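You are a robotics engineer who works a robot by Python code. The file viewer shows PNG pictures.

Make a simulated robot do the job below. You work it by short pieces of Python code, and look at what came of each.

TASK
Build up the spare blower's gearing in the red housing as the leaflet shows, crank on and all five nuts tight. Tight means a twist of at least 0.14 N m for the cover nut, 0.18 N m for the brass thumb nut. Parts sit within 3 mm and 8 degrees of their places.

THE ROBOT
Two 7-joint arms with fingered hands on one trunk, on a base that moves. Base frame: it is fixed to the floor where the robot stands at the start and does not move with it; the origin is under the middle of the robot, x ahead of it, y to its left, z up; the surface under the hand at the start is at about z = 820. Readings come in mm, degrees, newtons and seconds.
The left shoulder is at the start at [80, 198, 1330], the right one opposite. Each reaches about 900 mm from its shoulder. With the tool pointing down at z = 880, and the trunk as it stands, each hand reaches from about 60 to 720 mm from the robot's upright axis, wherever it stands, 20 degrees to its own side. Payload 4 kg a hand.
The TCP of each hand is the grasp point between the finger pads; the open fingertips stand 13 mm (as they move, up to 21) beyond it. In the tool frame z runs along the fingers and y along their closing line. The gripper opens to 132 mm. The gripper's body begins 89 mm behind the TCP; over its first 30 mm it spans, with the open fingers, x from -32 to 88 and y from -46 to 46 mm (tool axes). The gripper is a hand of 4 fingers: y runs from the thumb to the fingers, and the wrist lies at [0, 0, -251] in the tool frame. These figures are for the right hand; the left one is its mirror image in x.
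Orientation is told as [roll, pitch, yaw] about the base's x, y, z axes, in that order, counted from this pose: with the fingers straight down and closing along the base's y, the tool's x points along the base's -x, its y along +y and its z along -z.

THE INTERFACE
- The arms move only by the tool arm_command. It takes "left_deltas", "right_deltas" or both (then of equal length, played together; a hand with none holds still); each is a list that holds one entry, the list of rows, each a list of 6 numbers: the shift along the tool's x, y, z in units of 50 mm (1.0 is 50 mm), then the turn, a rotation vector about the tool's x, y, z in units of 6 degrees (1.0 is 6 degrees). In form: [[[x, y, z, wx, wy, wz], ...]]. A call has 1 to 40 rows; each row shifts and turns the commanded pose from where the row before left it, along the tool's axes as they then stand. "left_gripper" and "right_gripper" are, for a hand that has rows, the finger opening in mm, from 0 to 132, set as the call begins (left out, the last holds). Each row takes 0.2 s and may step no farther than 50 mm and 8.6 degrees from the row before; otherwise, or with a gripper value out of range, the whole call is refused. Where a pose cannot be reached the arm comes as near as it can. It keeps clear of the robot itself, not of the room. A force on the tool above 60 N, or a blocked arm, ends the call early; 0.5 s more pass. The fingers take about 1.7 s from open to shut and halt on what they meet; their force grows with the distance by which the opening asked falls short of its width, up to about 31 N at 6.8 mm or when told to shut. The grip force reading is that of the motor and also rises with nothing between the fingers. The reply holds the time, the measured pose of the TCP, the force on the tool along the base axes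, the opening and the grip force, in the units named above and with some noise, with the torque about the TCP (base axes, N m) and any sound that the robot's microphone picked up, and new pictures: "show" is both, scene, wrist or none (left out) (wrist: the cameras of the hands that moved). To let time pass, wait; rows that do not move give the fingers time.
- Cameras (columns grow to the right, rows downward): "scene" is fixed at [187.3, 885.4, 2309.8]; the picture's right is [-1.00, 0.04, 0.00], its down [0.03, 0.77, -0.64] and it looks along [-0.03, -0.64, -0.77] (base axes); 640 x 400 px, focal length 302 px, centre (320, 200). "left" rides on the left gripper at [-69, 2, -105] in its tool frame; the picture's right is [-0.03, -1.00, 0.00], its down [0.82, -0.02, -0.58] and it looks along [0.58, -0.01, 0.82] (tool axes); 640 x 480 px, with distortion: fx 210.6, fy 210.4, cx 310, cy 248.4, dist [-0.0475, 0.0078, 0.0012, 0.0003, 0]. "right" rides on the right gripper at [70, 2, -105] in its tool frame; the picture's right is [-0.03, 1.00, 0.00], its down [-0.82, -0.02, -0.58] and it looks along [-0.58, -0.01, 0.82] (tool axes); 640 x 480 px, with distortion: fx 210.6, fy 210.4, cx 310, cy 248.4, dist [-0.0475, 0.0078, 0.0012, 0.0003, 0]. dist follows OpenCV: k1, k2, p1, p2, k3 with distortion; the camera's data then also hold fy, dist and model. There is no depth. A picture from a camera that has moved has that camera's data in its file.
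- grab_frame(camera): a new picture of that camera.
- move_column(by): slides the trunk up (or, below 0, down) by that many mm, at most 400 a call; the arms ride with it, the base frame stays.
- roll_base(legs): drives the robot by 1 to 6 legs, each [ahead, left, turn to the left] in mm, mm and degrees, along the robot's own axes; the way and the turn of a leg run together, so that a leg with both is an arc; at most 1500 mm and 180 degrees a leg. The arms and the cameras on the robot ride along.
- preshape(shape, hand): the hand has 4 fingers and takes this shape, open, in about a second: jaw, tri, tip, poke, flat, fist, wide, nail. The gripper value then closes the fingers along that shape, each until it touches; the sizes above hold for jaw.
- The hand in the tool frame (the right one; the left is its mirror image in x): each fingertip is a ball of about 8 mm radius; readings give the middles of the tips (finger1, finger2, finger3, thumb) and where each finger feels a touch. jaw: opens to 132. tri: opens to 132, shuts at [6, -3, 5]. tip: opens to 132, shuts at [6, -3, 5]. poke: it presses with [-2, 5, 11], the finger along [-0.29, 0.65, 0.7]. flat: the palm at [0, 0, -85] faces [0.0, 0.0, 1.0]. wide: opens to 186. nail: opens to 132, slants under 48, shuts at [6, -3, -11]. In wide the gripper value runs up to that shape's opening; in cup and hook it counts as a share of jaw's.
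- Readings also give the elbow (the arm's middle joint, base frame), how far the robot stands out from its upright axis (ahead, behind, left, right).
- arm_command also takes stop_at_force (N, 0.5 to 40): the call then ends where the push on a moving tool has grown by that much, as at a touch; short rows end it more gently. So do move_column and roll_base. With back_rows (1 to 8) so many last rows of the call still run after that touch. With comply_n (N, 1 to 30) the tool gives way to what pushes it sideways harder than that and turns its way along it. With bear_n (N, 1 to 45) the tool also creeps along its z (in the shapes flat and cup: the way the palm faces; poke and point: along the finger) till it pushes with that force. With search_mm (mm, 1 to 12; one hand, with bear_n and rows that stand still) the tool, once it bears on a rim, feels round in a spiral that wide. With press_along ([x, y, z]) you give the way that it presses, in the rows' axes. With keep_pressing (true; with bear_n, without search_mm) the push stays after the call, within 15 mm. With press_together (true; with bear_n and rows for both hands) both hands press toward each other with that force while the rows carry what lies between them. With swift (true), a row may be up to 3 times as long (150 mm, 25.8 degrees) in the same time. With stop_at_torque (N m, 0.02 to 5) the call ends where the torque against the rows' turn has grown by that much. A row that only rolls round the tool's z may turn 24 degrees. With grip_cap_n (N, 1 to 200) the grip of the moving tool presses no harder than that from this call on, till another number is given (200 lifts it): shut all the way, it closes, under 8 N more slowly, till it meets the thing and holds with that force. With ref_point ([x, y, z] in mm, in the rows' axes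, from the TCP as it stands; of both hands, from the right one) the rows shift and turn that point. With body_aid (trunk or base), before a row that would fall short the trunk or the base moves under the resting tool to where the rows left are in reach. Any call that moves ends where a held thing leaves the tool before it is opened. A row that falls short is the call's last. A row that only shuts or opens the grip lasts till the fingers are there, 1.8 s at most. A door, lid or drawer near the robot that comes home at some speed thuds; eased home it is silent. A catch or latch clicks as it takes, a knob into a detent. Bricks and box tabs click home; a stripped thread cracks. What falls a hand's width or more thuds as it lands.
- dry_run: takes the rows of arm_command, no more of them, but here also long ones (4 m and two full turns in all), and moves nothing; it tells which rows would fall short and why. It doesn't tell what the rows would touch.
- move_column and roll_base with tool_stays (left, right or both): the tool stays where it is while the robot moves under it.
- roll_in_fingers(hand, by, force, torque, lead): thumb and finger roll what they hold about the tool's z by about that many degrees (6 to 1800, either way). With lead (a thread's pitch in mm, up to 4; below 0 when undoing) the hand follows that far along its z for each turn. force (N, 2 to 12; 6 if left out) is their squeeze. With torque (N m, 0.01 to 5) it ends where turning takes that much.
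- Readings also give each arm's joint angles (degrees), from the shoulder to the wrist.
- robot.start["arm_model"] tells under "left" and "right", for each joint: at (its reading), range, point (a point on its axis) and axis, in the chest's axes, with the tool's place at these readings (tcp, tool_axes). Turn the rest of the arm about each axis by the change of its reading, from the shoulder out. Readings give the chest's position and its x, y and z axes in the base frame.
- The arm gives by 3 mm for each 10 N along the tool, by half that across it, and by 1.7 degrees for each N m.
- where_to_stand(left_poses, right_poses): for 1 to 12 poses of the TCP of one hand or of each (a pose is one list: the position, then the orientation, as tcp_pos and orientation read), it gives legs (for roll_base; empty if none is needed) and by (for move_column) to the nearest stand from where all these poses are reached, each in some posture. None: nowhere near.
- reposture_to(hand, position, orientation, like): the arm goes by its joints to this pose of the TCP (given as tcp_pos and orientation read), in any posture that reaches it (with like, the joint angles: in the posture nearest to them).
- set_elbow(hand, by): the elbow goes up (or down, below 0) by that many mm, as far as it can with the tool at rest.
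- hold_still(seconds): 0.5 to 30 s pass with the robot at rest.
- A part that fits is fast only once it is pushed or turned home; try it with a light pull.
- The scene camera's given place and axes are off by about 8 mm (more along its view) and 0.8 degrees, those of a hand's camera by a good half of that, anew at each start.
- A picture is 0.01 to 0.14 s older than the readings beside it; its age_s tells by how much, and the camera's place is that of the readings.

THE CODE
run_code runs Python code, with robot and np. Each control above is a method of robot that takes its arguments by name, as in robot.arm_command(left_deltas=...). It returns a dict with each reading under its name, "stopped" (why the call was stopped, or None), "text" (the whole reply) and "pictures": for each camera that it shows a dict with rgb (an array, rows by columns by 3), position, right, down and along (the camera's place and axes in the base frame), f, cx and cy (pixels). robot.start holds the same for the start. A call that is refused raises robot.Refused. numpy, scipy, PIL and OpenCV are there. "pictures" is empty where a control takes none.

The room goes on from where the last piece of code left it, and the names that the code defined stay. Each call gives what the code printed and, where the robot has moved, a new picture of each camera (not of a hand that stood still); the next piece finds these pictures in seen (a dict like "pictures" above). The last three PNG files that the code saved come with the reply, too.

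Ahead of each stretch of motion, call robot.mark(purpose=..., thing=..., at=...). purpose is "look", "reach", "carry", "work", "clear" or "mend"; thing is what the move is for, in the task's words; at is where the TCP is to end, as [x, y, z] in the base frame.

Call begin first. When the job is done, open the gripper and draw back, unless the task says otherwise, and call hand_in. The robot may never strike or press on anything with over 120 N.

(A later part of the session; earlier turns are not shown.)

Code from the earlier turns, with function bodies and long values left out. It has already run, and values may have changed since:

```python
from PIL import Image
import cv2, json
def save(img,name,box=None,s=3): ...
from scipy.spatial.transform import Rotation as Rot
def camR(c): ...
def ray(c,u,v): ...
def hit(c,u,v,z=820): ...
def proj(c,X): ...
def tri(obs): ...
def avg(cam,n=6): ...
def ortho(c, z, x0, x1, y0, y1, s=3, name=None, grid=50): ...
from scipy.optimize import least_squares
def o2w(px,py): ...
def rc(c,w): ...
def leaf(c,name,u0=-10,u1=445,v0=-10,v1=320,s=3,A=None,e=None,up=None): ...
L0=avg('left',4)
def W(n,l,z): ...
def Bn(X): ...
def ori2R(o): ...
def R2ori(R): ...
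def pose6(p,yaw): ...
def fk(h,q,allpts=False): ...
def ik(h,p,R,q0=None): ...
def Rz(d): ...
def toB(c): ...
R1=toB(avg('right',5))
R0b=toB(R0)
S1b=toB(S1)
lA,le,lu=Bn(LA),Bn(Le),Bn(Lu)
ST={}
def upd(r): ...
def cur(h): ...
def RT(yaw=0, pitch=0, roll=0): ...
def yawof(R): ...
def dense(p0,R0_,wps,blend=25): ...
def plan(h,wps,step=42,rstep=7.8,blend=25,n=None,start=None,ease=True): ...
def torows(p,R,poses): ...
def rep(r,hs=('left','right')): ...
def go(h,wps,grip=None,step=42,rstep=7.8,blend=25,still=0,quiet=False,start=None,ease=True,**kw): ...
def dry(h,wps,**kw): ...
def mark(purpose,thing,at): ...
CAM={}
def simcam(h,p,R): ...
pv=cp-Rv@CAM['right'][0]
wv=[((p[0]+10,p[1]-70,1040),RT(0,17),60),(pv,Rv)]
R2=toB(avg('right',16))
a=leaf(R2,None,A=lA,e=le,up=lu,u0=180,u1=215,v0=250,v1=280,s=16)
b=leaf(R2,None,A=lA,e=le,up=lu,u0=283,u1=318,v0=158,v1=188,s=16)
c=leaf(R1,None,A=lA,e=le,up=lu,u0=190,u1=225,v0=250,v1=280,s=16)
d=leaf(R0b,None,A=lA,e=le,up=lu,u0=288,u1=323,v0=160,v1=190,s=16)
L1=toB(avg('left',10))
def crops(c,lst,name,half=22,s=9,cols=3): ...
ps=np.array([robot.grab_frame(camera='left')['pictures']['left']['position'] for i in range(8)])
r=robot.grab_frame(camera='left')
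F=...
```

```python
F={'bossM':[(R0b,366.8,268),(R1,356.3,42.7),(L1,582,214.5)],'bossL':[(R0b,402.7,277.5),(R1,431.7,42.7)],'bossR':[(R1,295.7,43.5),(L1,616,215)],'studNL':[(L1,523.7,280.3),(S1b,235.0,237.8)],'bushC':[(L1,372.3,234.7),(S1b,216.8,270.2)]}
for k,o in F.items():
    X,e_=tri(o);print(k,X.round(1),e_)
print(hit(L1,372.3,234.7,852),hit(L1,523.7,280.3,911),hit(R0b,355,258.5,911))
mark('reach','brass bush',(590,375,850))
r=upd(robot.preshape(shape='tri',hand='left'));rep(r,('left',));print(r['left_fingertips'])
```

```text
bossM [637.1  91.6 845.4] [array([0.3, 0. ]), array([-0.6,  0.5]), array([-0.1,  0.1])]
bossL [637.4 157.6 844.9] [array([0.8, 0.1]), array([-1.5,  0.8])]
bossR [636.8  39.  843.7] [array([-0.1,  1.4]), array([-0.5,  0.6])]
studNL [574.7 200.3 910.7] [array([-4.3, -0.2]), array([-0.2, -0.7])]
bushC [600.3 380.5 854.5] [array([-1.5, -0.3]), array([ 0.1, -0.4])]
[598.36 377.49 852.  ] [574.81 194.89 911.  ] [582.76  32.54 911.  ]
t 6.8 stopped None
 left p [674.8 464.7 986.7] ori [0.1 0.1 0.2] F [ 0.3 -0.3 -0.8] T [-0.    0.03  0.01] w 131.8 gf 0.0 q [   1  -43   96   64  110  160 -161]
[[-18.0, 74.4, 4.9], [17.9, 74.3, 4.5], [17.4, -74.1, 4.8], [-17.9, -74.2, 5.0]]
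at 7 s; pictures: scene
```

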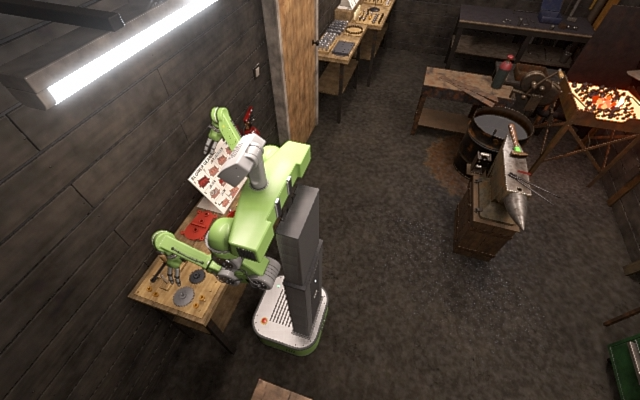

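```python
def go2(wl,wr,gl=None,gr=None,step=42,rstep=7.8,blend=25,dryrun=False,**kw):
    a,_=plan('left',wl,step,rstep,blend);b,_=plan('right',wr,step,rstep,blend);n=max(len(a),len(b))
    a,_=plan('left',wl,step,rstep,blend,n=n);b,_=plan('right',wr,step,rstep,blend,n=n)
    if dryrun: print(n,robot.dry_run(left_deltas=[a],right_deltas=[b])['text']);return
    if gl is not None: kw['left_gripper']=float(gl)
    if gr is not None: kw['right_gripper']=float(gr)
    r=upd(robot.arm_command(left_deltas=[a],right_deltas=[b],**kw));rep(r);return r
wl=[((600,380,915),RT(90))]
wr=[((720,-160,1040),RT(0,20),50),((640,-130,960),RT(0,5))]
go2(wl,wr,dryrun=True)
```

```text
13 every row is in reach
left fingertips at the last pose, as now bent (base frame): [[630.0, 197.0, 910.0], [617.0, 163.0, 910.0], [757.0, 113.0, 910.0], [769.0, 146.0, 910.0]]
right fingertips at the last pose, as now bent (base frame): [[566.0, -263.0, 952.0], [600.0, -275.0, 955.0], [549.0, -415.0, 956.0], [516.0, -403.0, 953.0]]
at 7 s; pictures: scene
```

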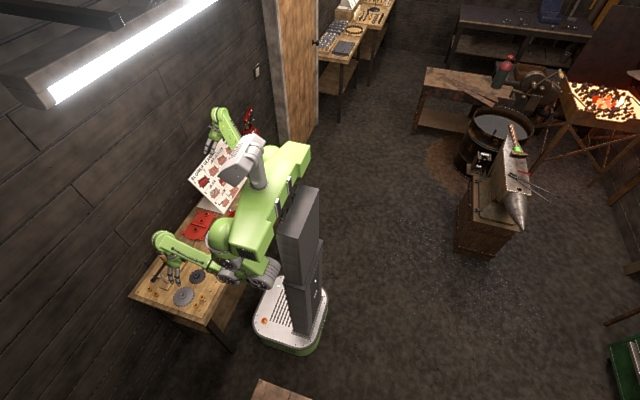

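```python
mark('reach','brass bush',(600,380,915))
r=go2(wl,wr,gl=40);print(r['left_fingertips'])
L2=toB(avg('left',6));R3=toB(avg('right',6))
save(L2['rgb'],'a.png',None,2)
save(R3['rgb'],'b.png',(200,60,640,380),3)
```

```text
t 10.5 stopped None
 left p [599.3 379.7 915.8] ori [-0.1 -0.2 89.7] F [-0.3 -0.4  0.1] T [-0.01 -0.03  0.  ] w 39.5 gf 0.0 q [-17 -48  70  92 116 152 -47]
 right p [ 639.3 -128.7  959.6] ori [-0.1 -5.2  0. ] F [-0.7  0.1 -0.6] T [-0.   -0.02  0.02] w 131.9 gf 0.1 q [ 36 -38  84  70 124 147  -4]
 | left joints allow a turn about the tool's z of: [140.0, -230.0]
 | right joints allow a turn about the tool's z of: [190.0, -30.0]
[[-18.2, 28.0, 4.7], [18.2, 28.2, 4.8], [17.4, -27.8, 5.9], [-18.1, -28.4, 5.1]]
at 11 s; pictures: scene, right, left, a.png, b.png
```

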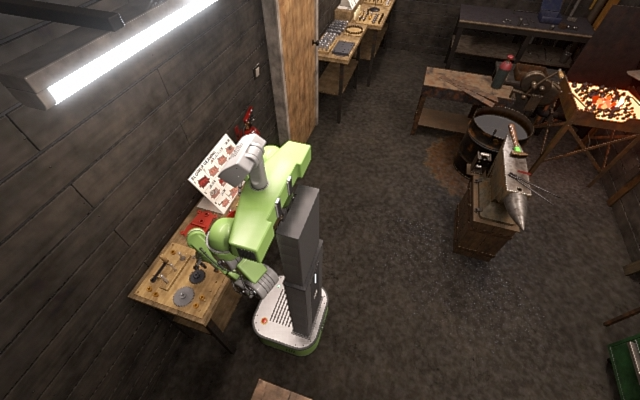

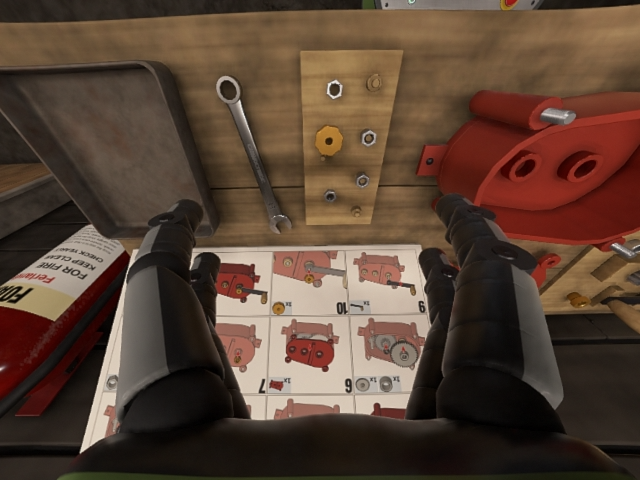

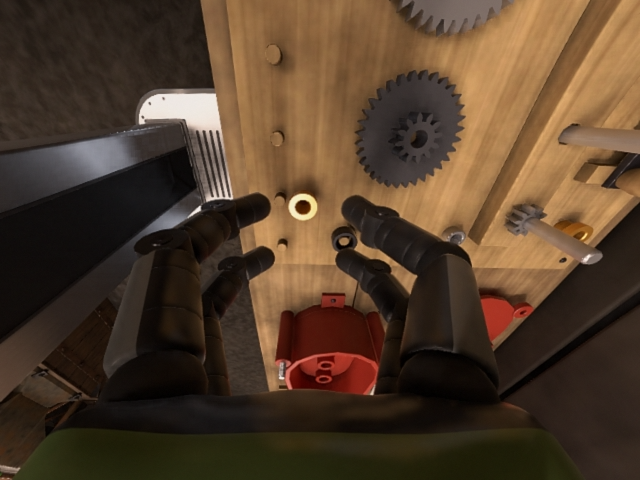

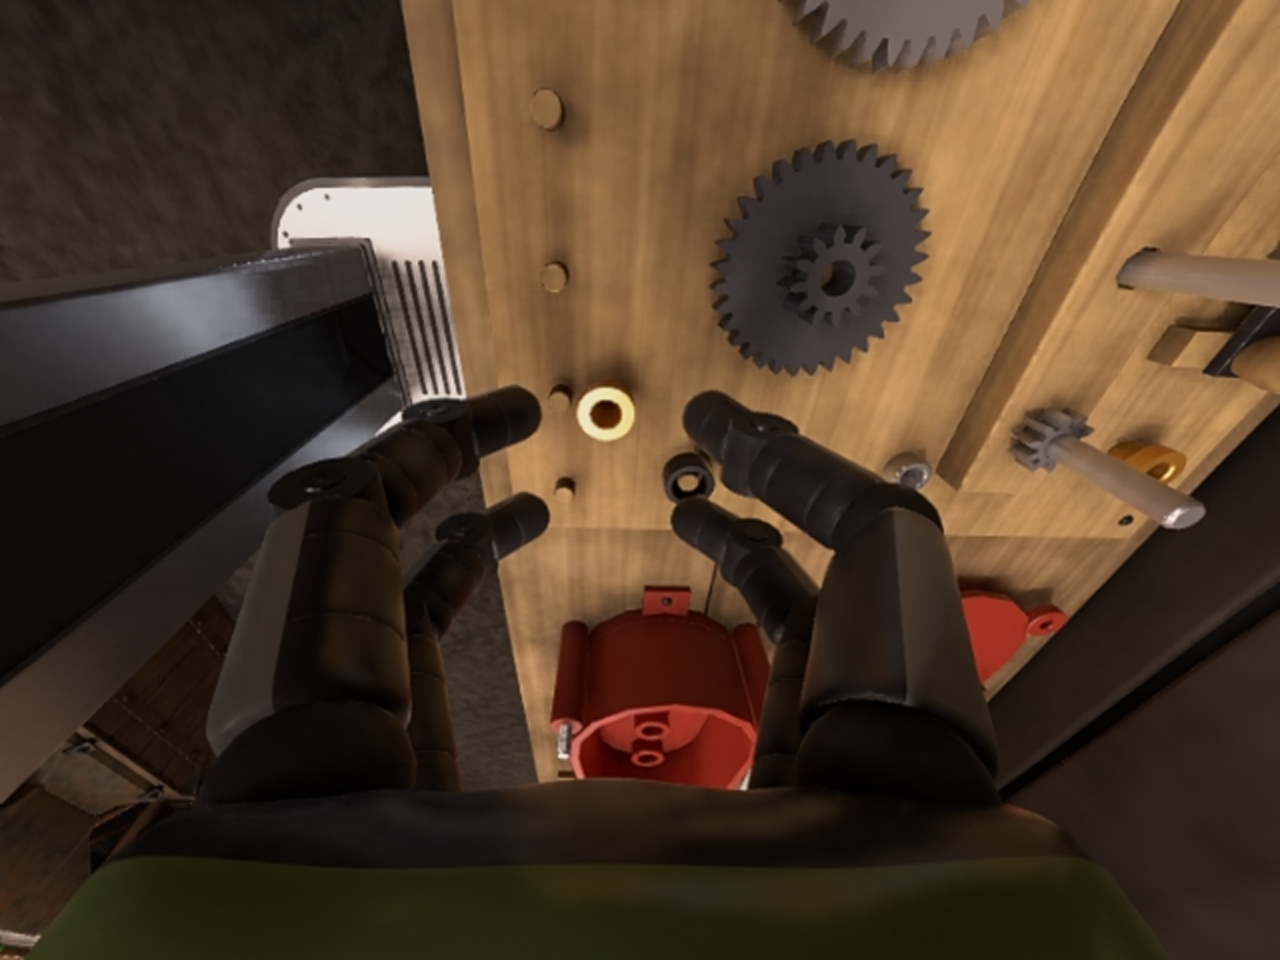

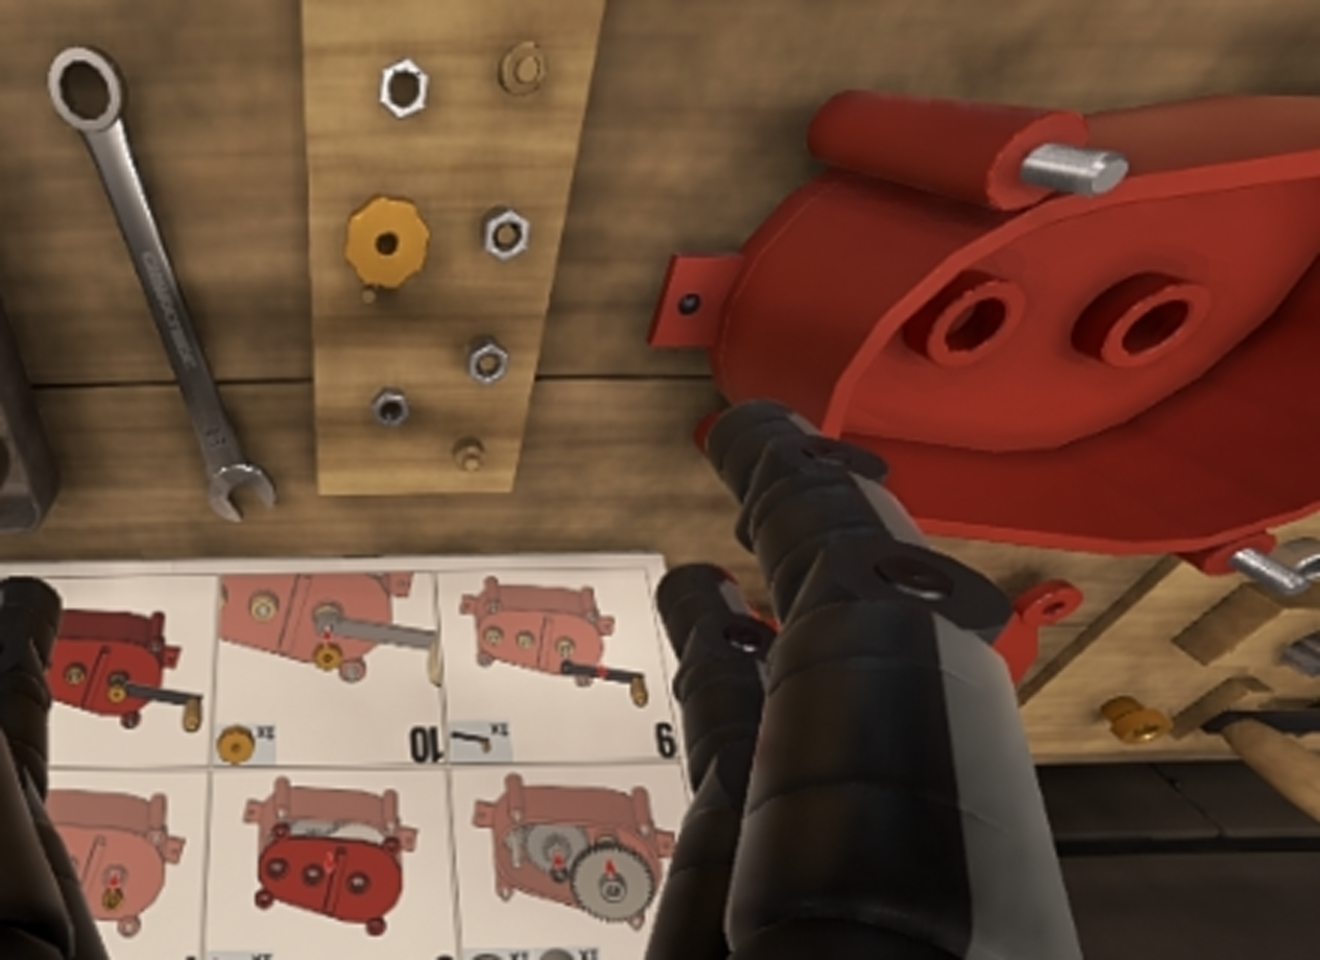

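```python
def toolcam(h,c):
    p,R=cur(h);d=dict(c);d['position']=R.T@(c['position']-p)
    for k in('right','down','along'): d[k]=R.T@c[k]
    return d
def planeview(c,O,e1,e2,a0,a1,b0,b1,s=6,grid=10,name=None):
    us=a0+(np.arange(int((a1-a0)*s))+.5)/s; vs=b0+(np.arange(int((b1-b0)*s))+.5)/s
    U,V=np.meshgrid(us,vs);X=np.array(O,float)+U.reshape(-1,1)*np.array(e1,float)+V.reshape(-1,1)*np.array(e2,float)
    uv=proj(c,X).reshape(U.shape+(2,)).astype(np.float32)
    im=cv2.remap(c['rgb'],uv[...,0],uv[...,1],cv2.INTER_CUBIC)
    if grid:
      for a in np.arange(np.ceil(a0/grid)*grid,a1,grid):
        x=int((a-a0)*s);cv2.putText(im,str(int(a)),(x-10,12),0,.38,(0,255,255))
        for b in np.arange(np.ceil(b0/grid)*grid,b1,grid):
            cv2.drawMarker(im,(x,int((b-b0)*s)),(0,255,255),cv2.MARKER_CROSS,5,1)
      for b in np.arange(np.ceil(b0/grid)*grid,b1,grid): cv2.putText(im,str(int(b)),(0,int((b-b0)*s)+4),0,.38,(0,255,255))
    if name: Image.fromarray(im).save(name)
    return im
def bright(c,g=0.6):
    d=dict(c);d['rgb']=(255*(c['rgb']/255.)**g).astype(np.uint8);return d
tc=bright(toolcam('left',L2))
im=planeview(tc,(-18,0,0),(0,1,0),(0,0,1),-90,90,-90,25,s=7)
for t in ST['left_fingertips']:
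    if t[0]<0: cv2.circle(im,(int((t[1]+90)*7),int((t[2]+90)*7)),56,(255,0,0),1)
Image.fromarray(im).save('a.png')
a=ortho(R1,893,560,730,-20,260,4.5,None,grid=20);Image.fromarray(a).save('b.png')
a=ortho(R1,845,590,690,0,220,6,None,grid=10);Image.fromarray(a).save('c.png')
```

```text
at 11 s; pictures: a.png, b.png, c.png
```

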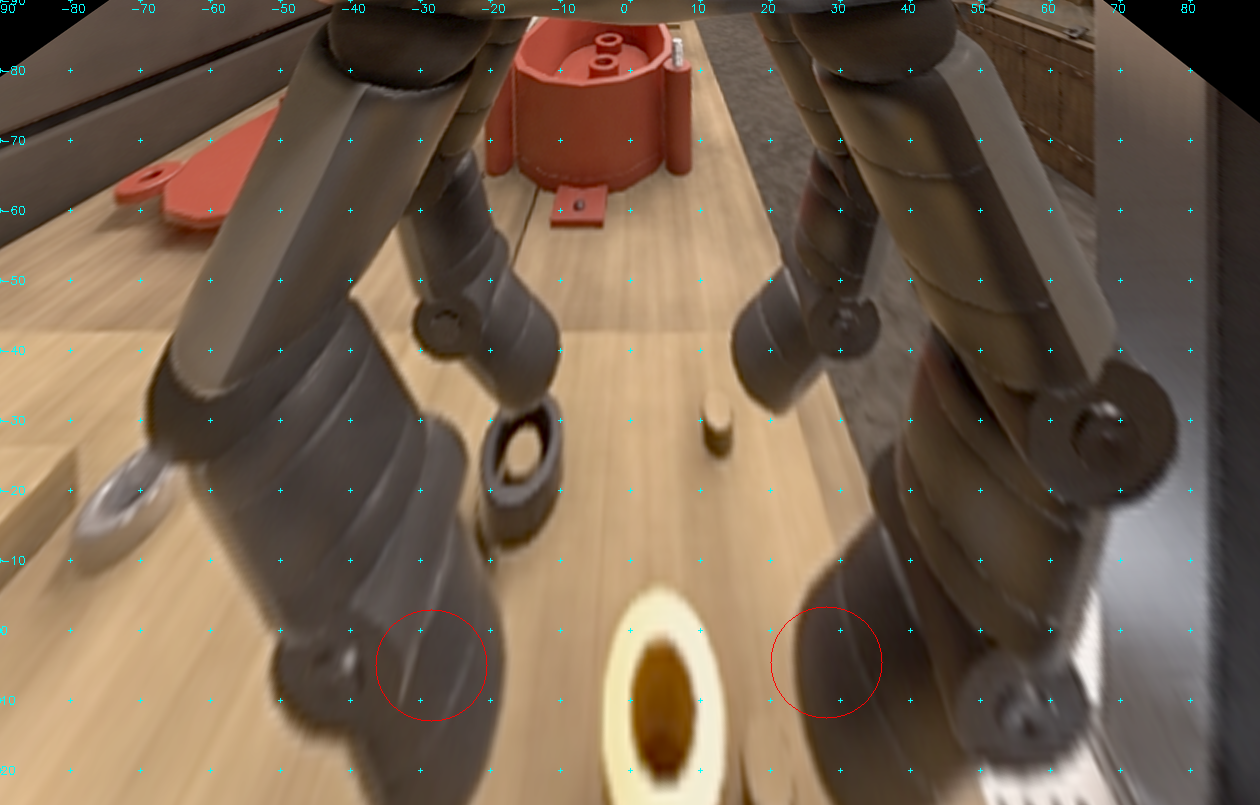

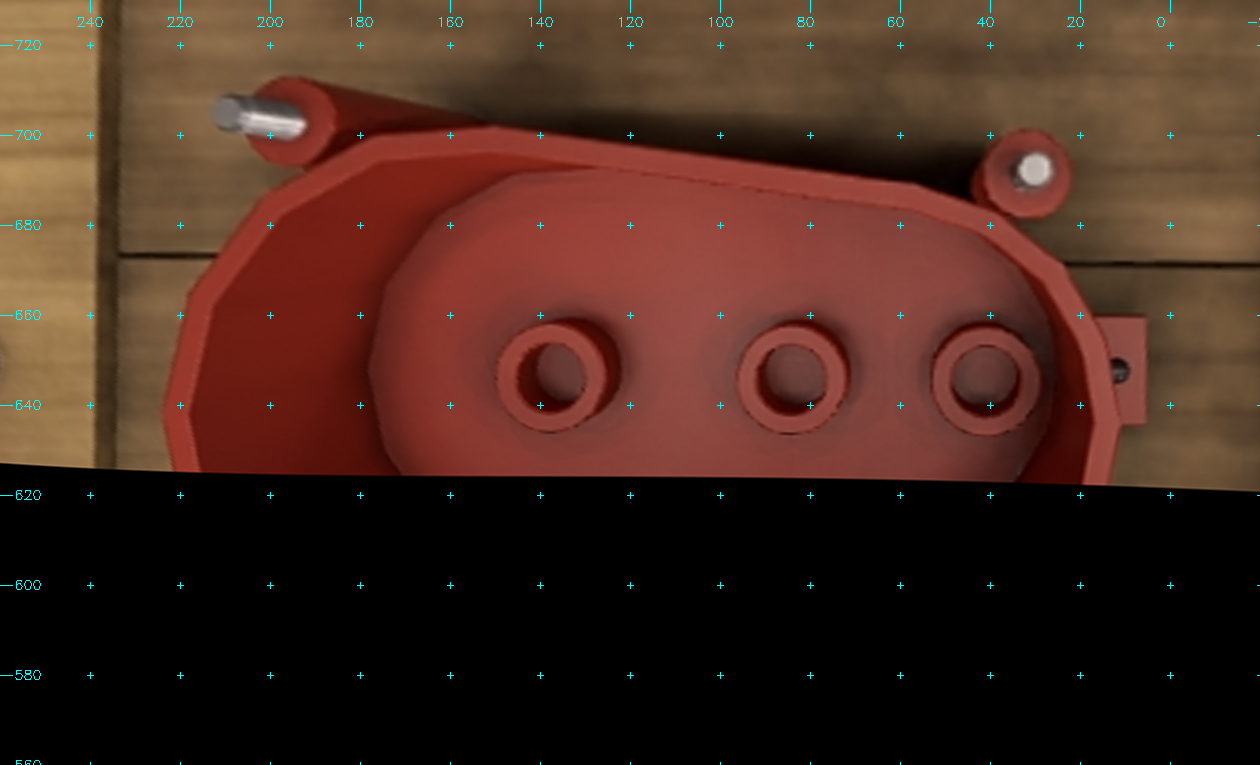

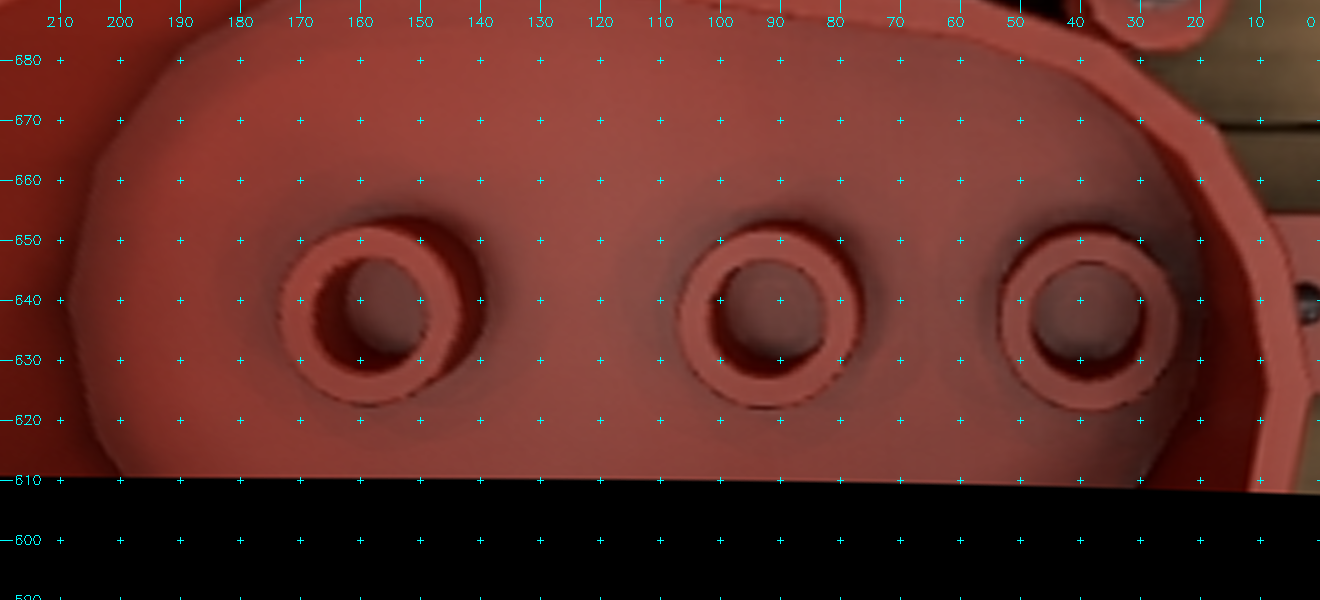

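```python
from scipy.optimize import minimize
from scipy.ndimage import map_coordinates, gaussian_filter
NOM={'left':(np.array([-69.,2,-105]),None),'right':(np.array([70.,2,-105]),None)}
def orth(M):
    u,s,vt=np.linalg.svd(M);return u@vt
# nominal mounts from the start readings (same instant as the start pictures)
for h in('left','right'):
    c=robot.start['pictures'][h];p=np.array(robot.start[h+'_tcp_pos']);R=ori2R(robot.start[h+'_orientation'])
    print(h,R.T@(c['position']-p),(R.T@camR(c)).round(4))
for h,c in(('left',L2),('right',R3)):
    p,R=cur(h);print(h,R.T@(c['position']-p),(R.T@camR(c)).round(4))
def samp(c,uv):
    g=c.get('_g')
    if g is None or c.get('_id')!=id(c['rgb']):
        g=np.log(c['rgb'].astype(float)+12);c['_g']=g;c['_id']=id(c['rgb'])
    return np.stack([map_coordinates(g[...,k],[uv[:,1],uv[:,0]],order=1,mode='nearest') for k in range(3)],1)
def circ(X,r,N=72,a0=0,a1=360):
    t=np.radians(np.linspace(a0,a1,N,endpoint=False));return np.array(X,float)+r*np.stack([np.cos(t),np.sin(t),0*t],1)
def fitc(c,X,rs,d=None,rng=2.0,a0=0,a1=360,fixr=False):
    X=np.array(X,float);rs=np.atleast_1d(rs).astype(float)
    if d is None:
        d=0.7/np.linalg.norm(proj(c,X)[0]-proj(c,X+[.7,.7,0])[0])
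    def sc(x):
        s=0
        for i,r in enumerate(rs):
            rr=r if fixr else r+x[2+i]
            A=samp(c,proj(c,circ(X+[x[0],x[1],0],rr+d,a0=a0,a1=a1)));B=samp(c,proj(c,circ(X+[x[0],x[1],0],rr-d,a0=a0,a1=a1)))
            s+=np.mean(np.linalg.norm(A-B,axis=1)**.7)
        return -s+0.02*np.sum(x[2:]**2)
    g=np.arange(-rng,rng+.01,max(.5,rng/4));best=min(([a,b]+[0]*len(rs) for a in g for b in g),key=lambda x:sc(np.array(x,float)))
    x0=np.array(best,float);r=minimize(sc,x0,method='Nelder-Mead',options=dict(initial_simplex=np.vstack([x0,x0+.4*np.eye(len(x0))]),xatol=.02,fatol=1e-4))
    return X+[r.x[0],r.x[1],0],(rs if fixr else rs+r.x[2:])
def tile(items,name,half=22,s=7,cols=4):
    # items: (cam, centre, [radii], label)
    ims=[]
    for c,X,rs,lab in items:
        im=ortho(c,X[2],X[0]-half,X[0]+half,X[1]-half,X[1]+half,s,None,grid=0).copy()
        for r in rs:
            for t in np.linspace(0,2*np.pi,36,endpoint=False): cv2.circle(im,(int(half*s+r*s*np.cos(t)),int(half*s+r*s*np.sin(t))),1,(0,255,0),-1)
        cv2.drawMarker(im,(int(half*s),int(half*s)),(0,255,0),cv2.MARKER_CROSS,8,1);cv2.putText(im,lab,(3,14),0,.5,(0,255,255));ims.append(im)
    while len(ims)%cols: ims.append(ims[0]*0)
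    Image.fromarray(np.vstack([np.hstack(ims[i:i+cols]) for i in range(0,len(ims),cols)])).save(name)
V={'L1':L1,'L2':L2,'R0':R0b,'R1':R1,'R3':R3}
G={'bushC':(852,[11,5.5],{'L1':(372.3,234.7),'L2':(302.5,206.7)}),
'bossL':(845,[15,9.7],{'R0':(402.7,277.5),'R1':(431.7,42.7),'R3':(584.5,166)}),
'bossM':(845,[15,9.7],{'R0':(366.8,268),'R1':(356.3,42.7),'R3':(525,167),'L1':(582,214.5),'L2':(325,365)}),
'bossR':(845,[15,9.7],{'R1':(295.7,43.5),'L1':(616,215),'L2':(323,379)}),
'gearS':(860,[5.5],{'L1':(338,172),'L2':(418.5,138)}),
'spB':(845,[12.5,8.5],{'L1':(409,204.5),'L2':(344,241),'R1':(633,42)}),
'spS':(844,[10,6.5],{'L1':(436.7,96),'L2':(456.5,237),'R1':(550,176)}),
'peg3':(837,[4],{'L1':(296.5,240),'L2':(272.5,54)}),
'peg4':(837,[4],{'L1':(332.5,241),'L2':(276,138.5)}),
'peg6':(837,[4],{'L1':(402,244.5),'L2':(281.5,246)}),
'pinTop':(917,[5],{'R1':(618.5,238),'L1':(473,5),'L2':(592,257.5)}),
'earNL':(841,[13,4.5],{'L1':(560,76),'L2':(523,312),'R3':(552,260.5)}),
'thumb':(843,[14,3.5],{'R0':(236.5,215.3),'R1':(117.5,17),'R3':(328.5,141)}),
'nut1':(836,[4],{'R0':(246.3,186),'R3':(334.5,89)}),
'nut4':(836,[4],{'R0':(235.5,248),'R3':(330,196),'R1':(157.5,101.5)}),
'studNR':(911,[3.3],{'R0':(355,258.5),'R3':(569.5,117)}),
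'studFR':(911,[3.3],{'R0':(320,317),'R1':(285,119.2)}),
'studFL':(911,[3.3],{'R0':(414,340.5),'R1':(493.5,134),'L1':(609,178.5),'R3':(630,254.5)}),
}
OBS={};items=[]
for k,(z,rs,o) in G.items():
    for v,uv in o.items():
        X,rr=fitc(V[v],hit(V[v],*uv,z),rs,rng=1.5);OBS[(k,v)]=proj(V[v],X)[0];items.append((V[v],X,rr,k+' '+v+' %.1f'%rr[0]))
tile(items[:24],'a.png',half=19,s=6,cols=6);tile(items[24:],'b.png',half=19,s=6,cols=6)
```

```text
left [ -70.31    0.82 -105.82] [[-0.03  0.82  0.58]
 [-1.   -0.02 -0.02]
 [-0.   -0.58  0.82]]
right [  67.31    1.32 -105.12] [[-0.03 -0.82 -0.58]
 [ 1.   -0.02 -0.02]
 [-0.   -0.58  0.82]]
left [ -70.31    1.34 -106.16] [[-0.03  0.82  0.58]
 [-1.   -0.02 -0.01]
 [ 0.   -0.58  0.82]]
right [  68.85    1.25 -105.18] [[-0.02 -0.82 -0.58]
 [ 1.   -0.02 -0.01]
 [-0.   -0.58  0.82]]
Traceback (most recent call last):
  File "code18", line 68, in <module>
    tile(items[:24],'a.png',half=19,s=6,cols=6);tile(items[24:],'b.png',half=19,s=6,cols=6)
                                                ~~~~^^^^^^^^^^^^^^^^^^^^^^^^^^^^^^^^^^^^^^^
  File "code18", line 43, in tile
    Image.fromarray(np.vstack([np.hstack(ims[i:i+cols]) for i in range(0,len(ims),cols)])).save(name)
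                    ~~~~~~~~~^^^^^^^^^^^^^^^^^^^^^^^^^^^^^^^^^^^^^^^^^^^^^^^^^^^^^^^^^^^^
ValueError: all the input array dimensions except for the concatenation axis must match exactly, but along dimension 1, the array at index 0 has size 1368 and the array at index 1 has size 1367
at 11 s; pictures: a.png
```

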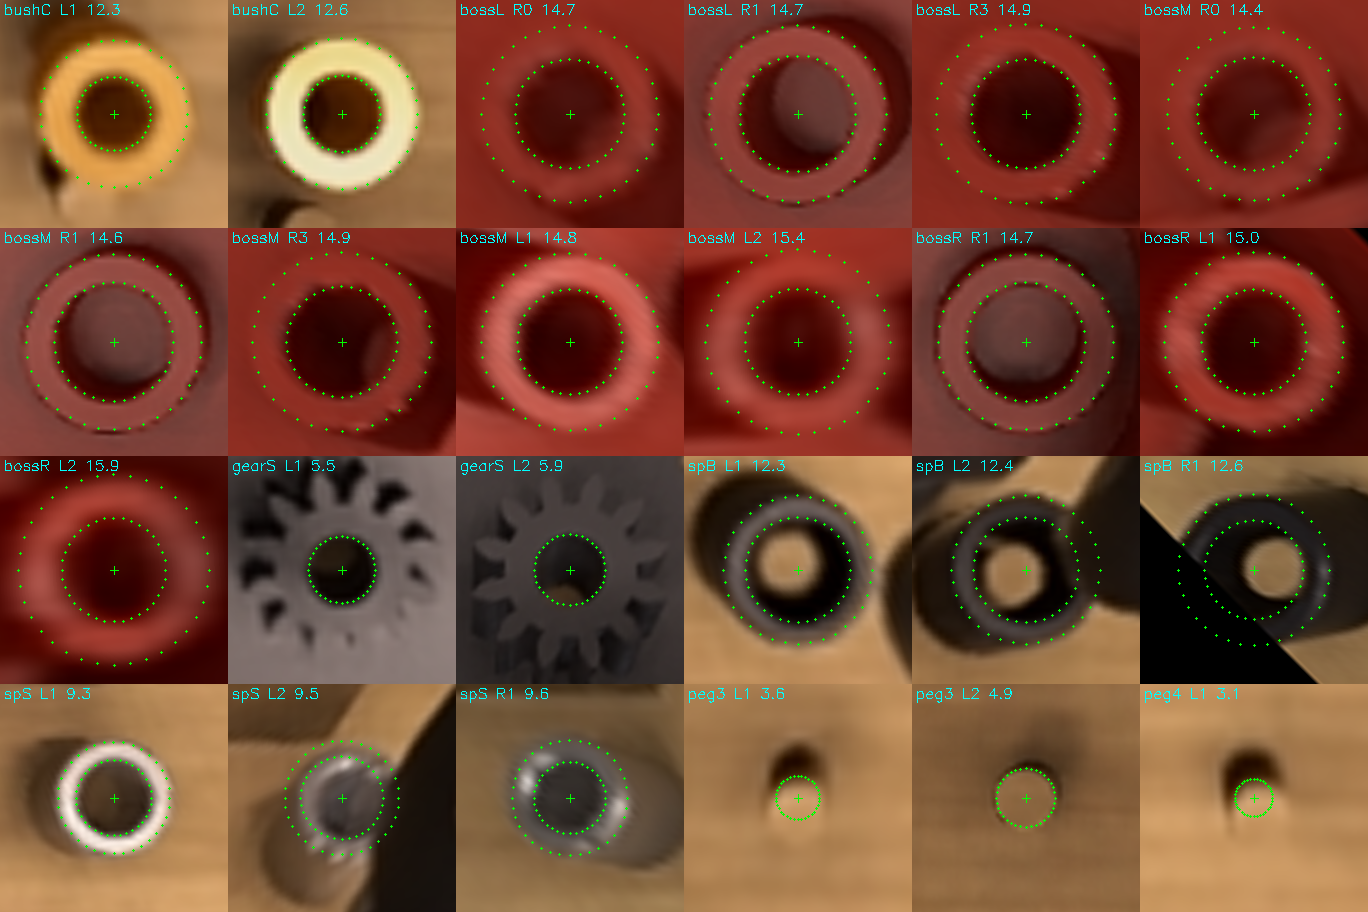

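```python
def tile(items,name,half=22,s=7,cols=4):
    ims=[]
    for c,X,rs,lab in items:
        im=planeview(c,X,(0,-1,0),(-1,0,0),-half,half,-half,half,s,grid=0).copy()
        for r in rs:
            for t in np.linspace(0,2*np.pi,36,endpoint=False): cv2.circle(im,(int(half*s+r*s*np.cos(t)),int(half*s+r*s*np.sin(t))),1,(0,255,0),-1)
        cv2.drawMarker(im,(int(half*s),int(half*s)),(0,255,0),cv2.MARKER_CROSS,8,1);cv2.putText(im,lab,(3,14),0,.5,(0,255,255));ims.append(im)
    while len(ims)%cols: ims.append(ims[0]*0)
    Image.fromarray(np.vstack([np.hstack(ims[i:i+cols]) for i in range(0,len(ims),cols)])).save(name)
tile(items[24:],'a.png',half=19,s=6,cols=6)
MNT={'left':np.array([-69.9,1.5,-106.0]),'right':np.array([68.5,1.8,-105.4])}
def reframe(c,O,M):
    d=dict(c);d['position']=M.T@(c['position']-O)
    for k in('right','down','along'): d[k]=M.T@c[k]
    return d
def tcam(h,c):
    d=dict(c);d['position']=MNT[h].copy();d['right'],d['down'],d['along']=orth(CAM[h][1]).T;return d
def fitball(tc,T,uv,ang):
    r_=ray(tc,*uv);D=np.linalg.norm(np.array(T)-tc['position']);O=tc['position']+r_*D
    ez=-r_;ex=-tc['down']-ez*(ez@-tc['down']);ex/=np.linalg.norm(ex);M=np.array([ex,np.cross(ez,ex),ez]).T
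    cc=reframe(tc,O,M);X,rr=fitc(cc,(0,0,0),[8],rng=2,a0=ang-85,a1=ang+85)
    return proj(tc,O+M@X)[0],(bright(cc),X,rr,'%.1f'%rr[0])
TIPS=[];it2=[]
tl=[[-18.2,28.0,4.7],[18.2,28.2,4.8],[17.4,-27.8,5.9],[-18.1,-28.4,5.1]];to=robot.start['left_fingertips'];tr=robot.start['right_fingertips']
for h,c,T,uv,ang in [('left',L2,tl[0],(256,207),-65),('left',L2,tl[1],(263,258),-60),('left',L2,tl[2],(347,260),60),('left',L2,tl[3],(356,210),45),
  ('left',toB(L0),to[0],(177,205),-40),('left',toB(L0),to[1],(196,257),-30),('left',toB(L0),to[2],(414,261),30),('left',toB(L0),to[3],(433,212),30),
  ('right',R3,tr[0],(452,208),40),('right',R3,tr[1],(431,260),30),('right',R3,tr[2],(208,264),-30),('right',R3,tr[3],(187,213),-40)]:
    tc=tcam(h,c);u,it=fitball(tc,T,uv,ang);TIPS.append((h,np.array(T),u));it2.append(it);print(h,T,u,proj(tc,T)[0])
tile(it2,'b.png',half=16,s=9,cols=4)
```

```text
left [-18.2, 28.0, 4.7] [256.72 206.5 ] [261.59 209.49]
left [18.2, 28.2, 4.8] [262.11 257.95] [267.07 259.37]
left [17.4, -27.8, 5.9] [348.02 259.29] [350.24 259.12]
left [-18.1, -28.4, 5.1] [354.9  209.02] [359.72 211.64]
left [-18.0, 74.4, 4.9] [175.73 205.94] [182.03 208.43]
left [17.9, 74.3, 4.5] [193.34 257.07] [198.8  257.85]
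left [17.4, -74.1, 4.8] [414.33 260.42] [417.8  261.44]
left [-17.9, -74.2, 5.0] [432.3  209.96] [436.62 214.42]
right [18.3, 74.2, 5.4] [450.79 206.93] [439.  205.9]
right [-17.6, 74.2, 4.5] [431.91 259.4 ] [422.6  256.64]
right [-18.1, -74.3, 5.1] [206.78 263.48] [201.85 261.41]
right [17.8, -74.2, 4.5] [187.34 212.96] [182.11 213.88]
at 11 s; pictures: a.png, b.png
```

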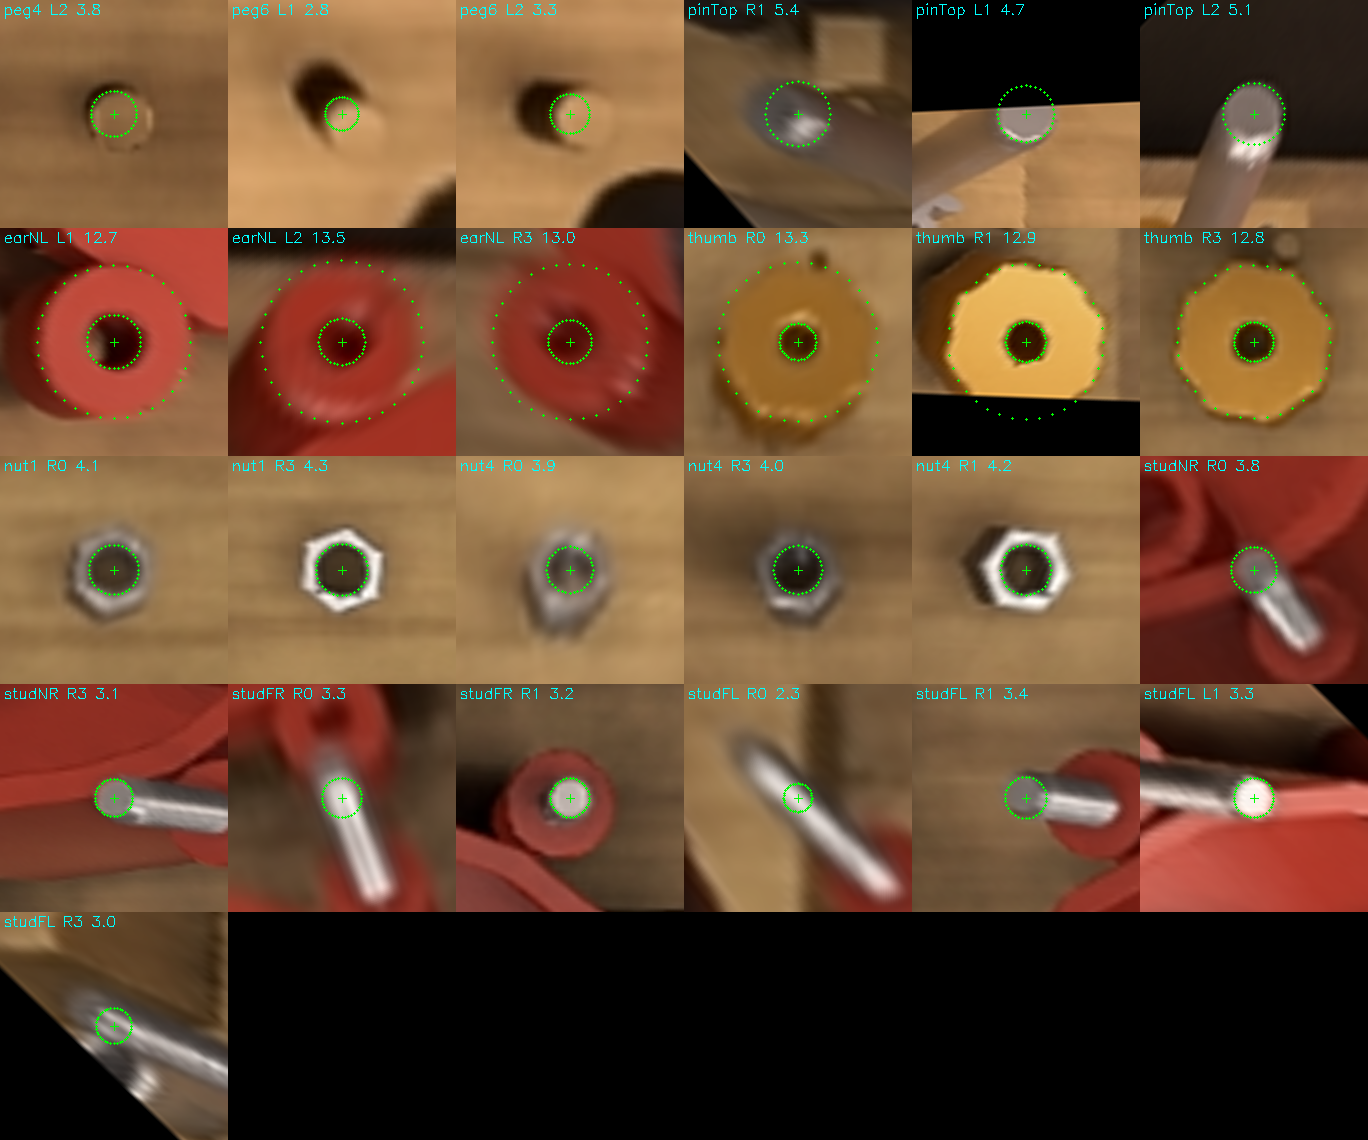

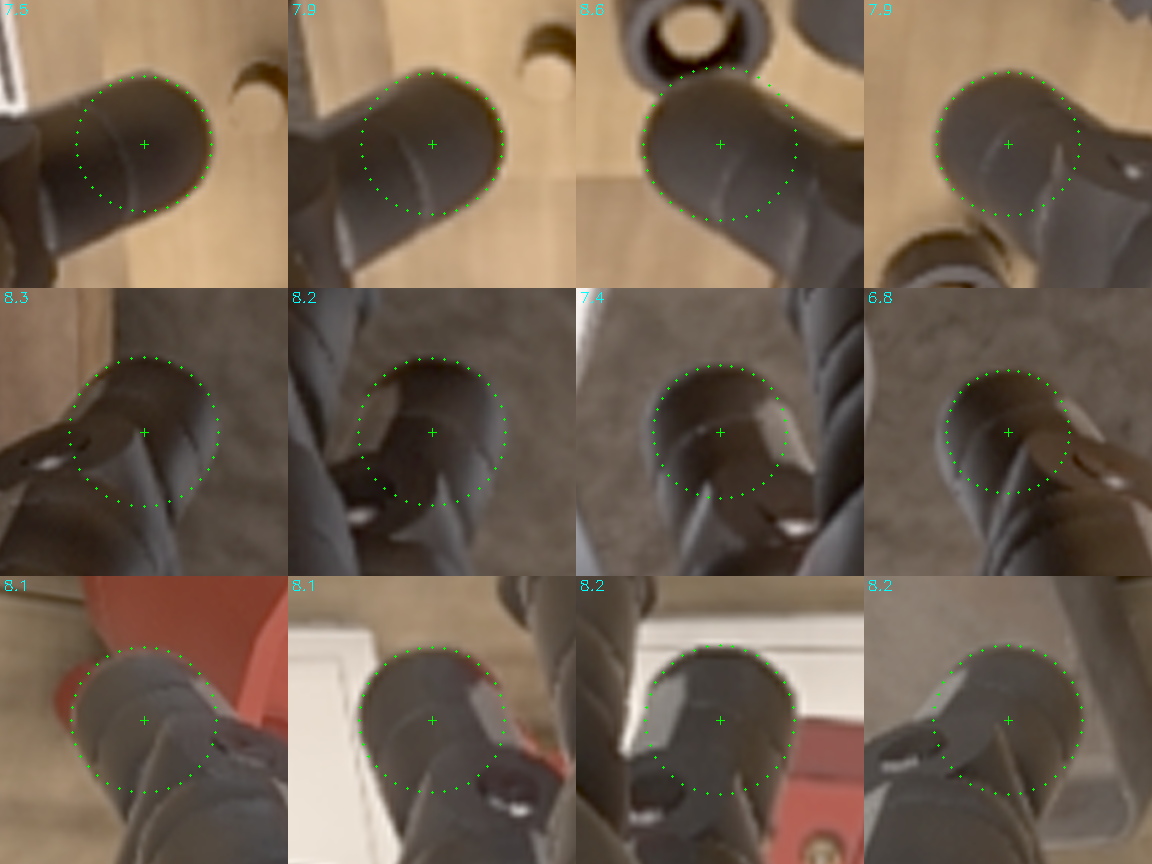

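```python
for k in list(OBS):
    if k[0].startswith('peg') or k in[('studFR','R0'),('studFL','R0'),('studFL','R3'),('spS','L2'),('pinTop','R1')]: OBS.pop(k)
OBS[('studFR','R0')]=np.array([320,318.3]);OBS[('studFL','R0')]=np.array([415.3,341.5])
for k,o in {'covR':[('R0',311.7,338.2),('R1',327.5,241.5)],'covM':[('R0',336,342.5),('R1',366.8,241)],'covL':[('R0',364,347.5),('R1',413,240.3)],'earNR':[('R0',318.7,320.3),('R1',324.3,203.5)],'earFR':[('R0',301.7,349),('R1',322.3,269.5)],'tabR':[('R0',310.3,245.6),('R1',254,49.5),('R3',429.3,160.3)],'bushA':[('R0',597,314),('L1',227,229.7)],'bushB':[('R0',585.7,307),('L1',260,235.3)]}.items():
    for v,a,b in o: OBS[(k,v)]=np.array([a,b])
CORR={'left':np.zeros(6),'right':np.zeros(6)}
def adj(c,x):
    d=dict(c);M=camR(c);d['position']=np.array(c['position'])+M@x[:3];M2=M@Rot.from_rotvec(np.radians(x[3:6])).as_matrix();d['right'],d['down'],d['along']=M2.T;return d
def hand(v): return 'left' if v[0]=='L' else 'right'
PTS={};VC={}
def BA(verbose=True,zprior={}):
    names=sorted({k for k,v in OBS if sum(1 for k2,_ in OBS if k2==k)>1 or k in zprior});vs=sorted({v for k,v in OBS if k in names})
    X0=[PTS[k] if k in PTS else (tri([(V[v],*uv) for (kk,v),uv in OBS.items() if kk==k])[0]) for k in names]
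    x0=np.concatenate([CORR['left'],CORR['right'],np.zeros(6*len(vs)),np.ravel(X0)])
    byv={v:[(names.index(k),uv) for (k,vv),uv in OBS.items() if vv==v and k in names] for v in vs}
    def f(x,parts=False):
        C={'left':x[:6],'right':x[6:12]};D=x[12:12+6*len(vs)].reshape(-1,6);X=x[12+6*len(vs):].reshape(-1,3);res=[];info={}
        for i,v in enumerate(vs):
            c=adj(adj(V[v],C[hand(v)]),D[i]);e_=proj(c,X[[j for j,_ in byv[v]]])-np.array([u for _,u in byv[v]]);res.append(e_.ravel()/.4)
            for (j,_),ee in zip(byv[v],e_): info[(names[j],v)]=ee
            w=2 if v=='R0' else 1
            res.append(D[i]/(w*np.array([.5,.5,.5,.1,.1,.1])))
        for h in C:
            tc=adj(tcam(h,V['L1' if h=='left' else 'R1']),C[h]);T=[(t,u) for hh,t,u in TIPS if hh==h]
            e_=proj(tc,np.array([t for t,u in T]))-np.array([u for t,u in T]);res.append(e_.ravel()/.9);info[('tips',h)]=e_
            res.append(C[h]/np.array([3,3,3,.5,.5,.5]))
        for k,z in zprior.items(): res.append([(X[names.index(k),2]-z)/.4])
        return (info,C,D,X) if parts else np.concatenate(res)
    r=least_squares(f,x0,loss='soft_l1',f_scale=1.5);info,C,D,X=f(r.x,True)
    CORR.update(C)
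    for i,v in enumerate(vs): VC[v]=adj(adj(V[v],C[hand(v)]),D[i])
    for k,x in zip(names,X): PTS[k]=x
    print('corr',C)
    if verbose:
        for k in names: print(k,PTS[k].round(1),' '.join(v+str(e_.round(1)) for (kk,v),e_ in info.items() if kk==k))
        print({v:D[i].round(2) for i,v in enumerate(vs)});print(info[('tips','left')].ravel().round(1),info[('tips','right')].ravel().round(1))
BA()
```

```text
corr {'left': array([ 1.78,  1.72,  1.38,  0.3 ,  0.44, -0.13]), 'right': array([-4.88, -0.83,  2.81,  0.06,  0.02, -0.14])}
bossL [638.  151.3 845.7] R0[0.3 0.1] R1[-0.1  0. ] R3[-0. -0.]
bossM [637.6  86.2 845.4] L1[0.1 0. ] L2[0.2 0. ] R0[ 0.2 -0.1] R1[ 0.1 -0.1] R3[-0.2 -0. ]
bossR [637.2  33.4 844.9] L1[-0.1  0. ] L2[0.4 0. ] R1[-0.  -0.1]
bushA [597.5 568.8 849. ] L1[-0.1  0.2] R0[-0.2  0. ]
bushB [590.1 525.1 848.5] L1[ 0.  -0.1] R0[ 0.1 -0. ]
bushC [596.5 372.6 849.5] L1[0.1 0.1] L2[ 0.  -0.1]
covL [843.9 186.9 843.9] R0[0.1 0. ] R1[-0.  0.]
covM [844.2 121.6 843.8] R0[ 0.3 -0. ] R1[-0.2  0.1]
covR [843.1  66.6 845. ] R0[ 0.1 -0. ] R1[-0.1  0. ]
earFR [897.2  60.7 841.2] R0[-0.3  0.1] R1[ 0.2 -0.1]
earNL [778.8 223.  842.2] L1[-0.1 -0.3] L2[-85.3   0.1] R3[0.1 0.5]
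earNR [788.6  61.7 840.2] R0[-0.2  0. ] R1[ 0.1 -0.1]
gearS [679.9 430.5 855.2] L1[0.1 0. ] L2[-0.  -0.1]
nut1 [ 572.7 -111.8  834.3] R0[0.1 0.1] R3[-0.1 -0.1]
nut4 [ 673.2 -111.9  834.7] R0[-0.1 -0. ] R1[-0.   0.1] R3[ 0.1 -0.1]
pinTop [798.3 369.7 914.8] L1[-0. -0.] L2[-0.  0.]
spB [639.4 331.2 842.1] L1[ 0.1 -0. ] L2[ 0.2 -0.1] R1[-0.  -0.2]
spS [755.8 337.5 840.1] L1[-0.   0.1] R1[-0.   0.1]
studFL [701.8 188.  910.4] L1[0.  0.1] R0[-0.  -0.1] R1[0.  0.1]
studFR [691.6  27.  911.2] R0[ 0.2 -0. ] R1[-0.1  0.1]
studNR [583.4  28.3 910.1] R0[0.1 0.2] R3[-0.1 -0.1]
tabR [636.5  -6.2 827.2] R0[-0.3 -0.2] R1[ 0.2 -0.2] R3[0.  0.3]
thumb [ 612.4 -115.8  841.8] R0[-0.2 -0. ] R1[0. 0.] R3[ 0.1 -0.1]
{'L1': array([ 0.06,  0.04, -0.09, -0.02,  0.04, -0.05]), 'L2': array([ 0.17, -0.18,  0.18,  0.03,  0.  , -0.01]), 'R0': array([ 0.65,  0.25, -0.46,  0.03, -0.08, -0.07]), 'R1': array([-0.04, -0.17, -0.14,  0.07,  0.03, -0.01]), 'R3': array([-0.09,  0.08,  0.06, -0.08,  0.  ,  0.06])}
[-0.4  0.5  0.1 -0.  -1.7 -1.4  0.6  0.5 -0.  -0.2 -0.3 -0.8 -0.  -0.1
  0.6  2.7] [-0.4  0.1  0.1 -0.8 -0.1 -0.6  0.1  1.4]
at 11 s; pictures: none, as the robot has not moved
```

```python
OBS.pop(('earNL','L2'));BA(False)
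TC={h:adj(tcam(h,V['L1' if h=='left' else 'R1']),CORR[h]) for h in CORR}
def cal(h,c): return adj(c,CORR[h])
def snap(h,n=5): return cal(h,toB(avg(h,n)))
save(bright(L2,.5)['rgb'],'a.png',(90,180,520,420),3.3)
print(fitc(VC['L2'],PTS['bushC'],[12.6,6.3]),fitc(VC['L1'],PTS['bushC'],[12.6,6.3]),fitc(VC['R1'],PTS['bossR'],[15,9.7]))
def side(c,X,w=25,z0=815,z1=870,s=9,grid=5):
    d=np.array(X,float)-c['position'];d[2]=0;d/=np.linalg.norm(d);e1=np.array([d[1],-d[0],0])
    return planeview(c,(X[0],X[1],0),e1,(0,0,-1),-w,w,-z1,-z0,s,grid=grid)
X=hit(VC['R3'],581,301,849);print('far bush',X)
Image.fromarray(np.hstack([side(VC['R0'],PTS['bushB']),side(VC['R3'],X),side(VC['R3'],PTS['bossL'])])).save('b.png')
Image.fromarray(ortho(VC['R1'],893,610,720,-20,240,5,None,grid=10)).save('c.png')
```

```text
corr {'left': array([ 1.56,  1.6 ,  1.35,  0.25,  0.52, -0.09]), 'right': array([-4.78, -0.64,  2.82,  0.14, -0.02, -0.14])}
(array([596.65, 372.7 , 850.01]), array([12.72,  6.41])) (array([596.67, 372.82, 850.01]), array([12.48,  6.17])) (array([637.16,  33.31, 845.39]), array([14.47,  9.82]))
far bush [870.65 340.42 849.  ]
at 11 s; pictures: a.png, b.png, c.png
```

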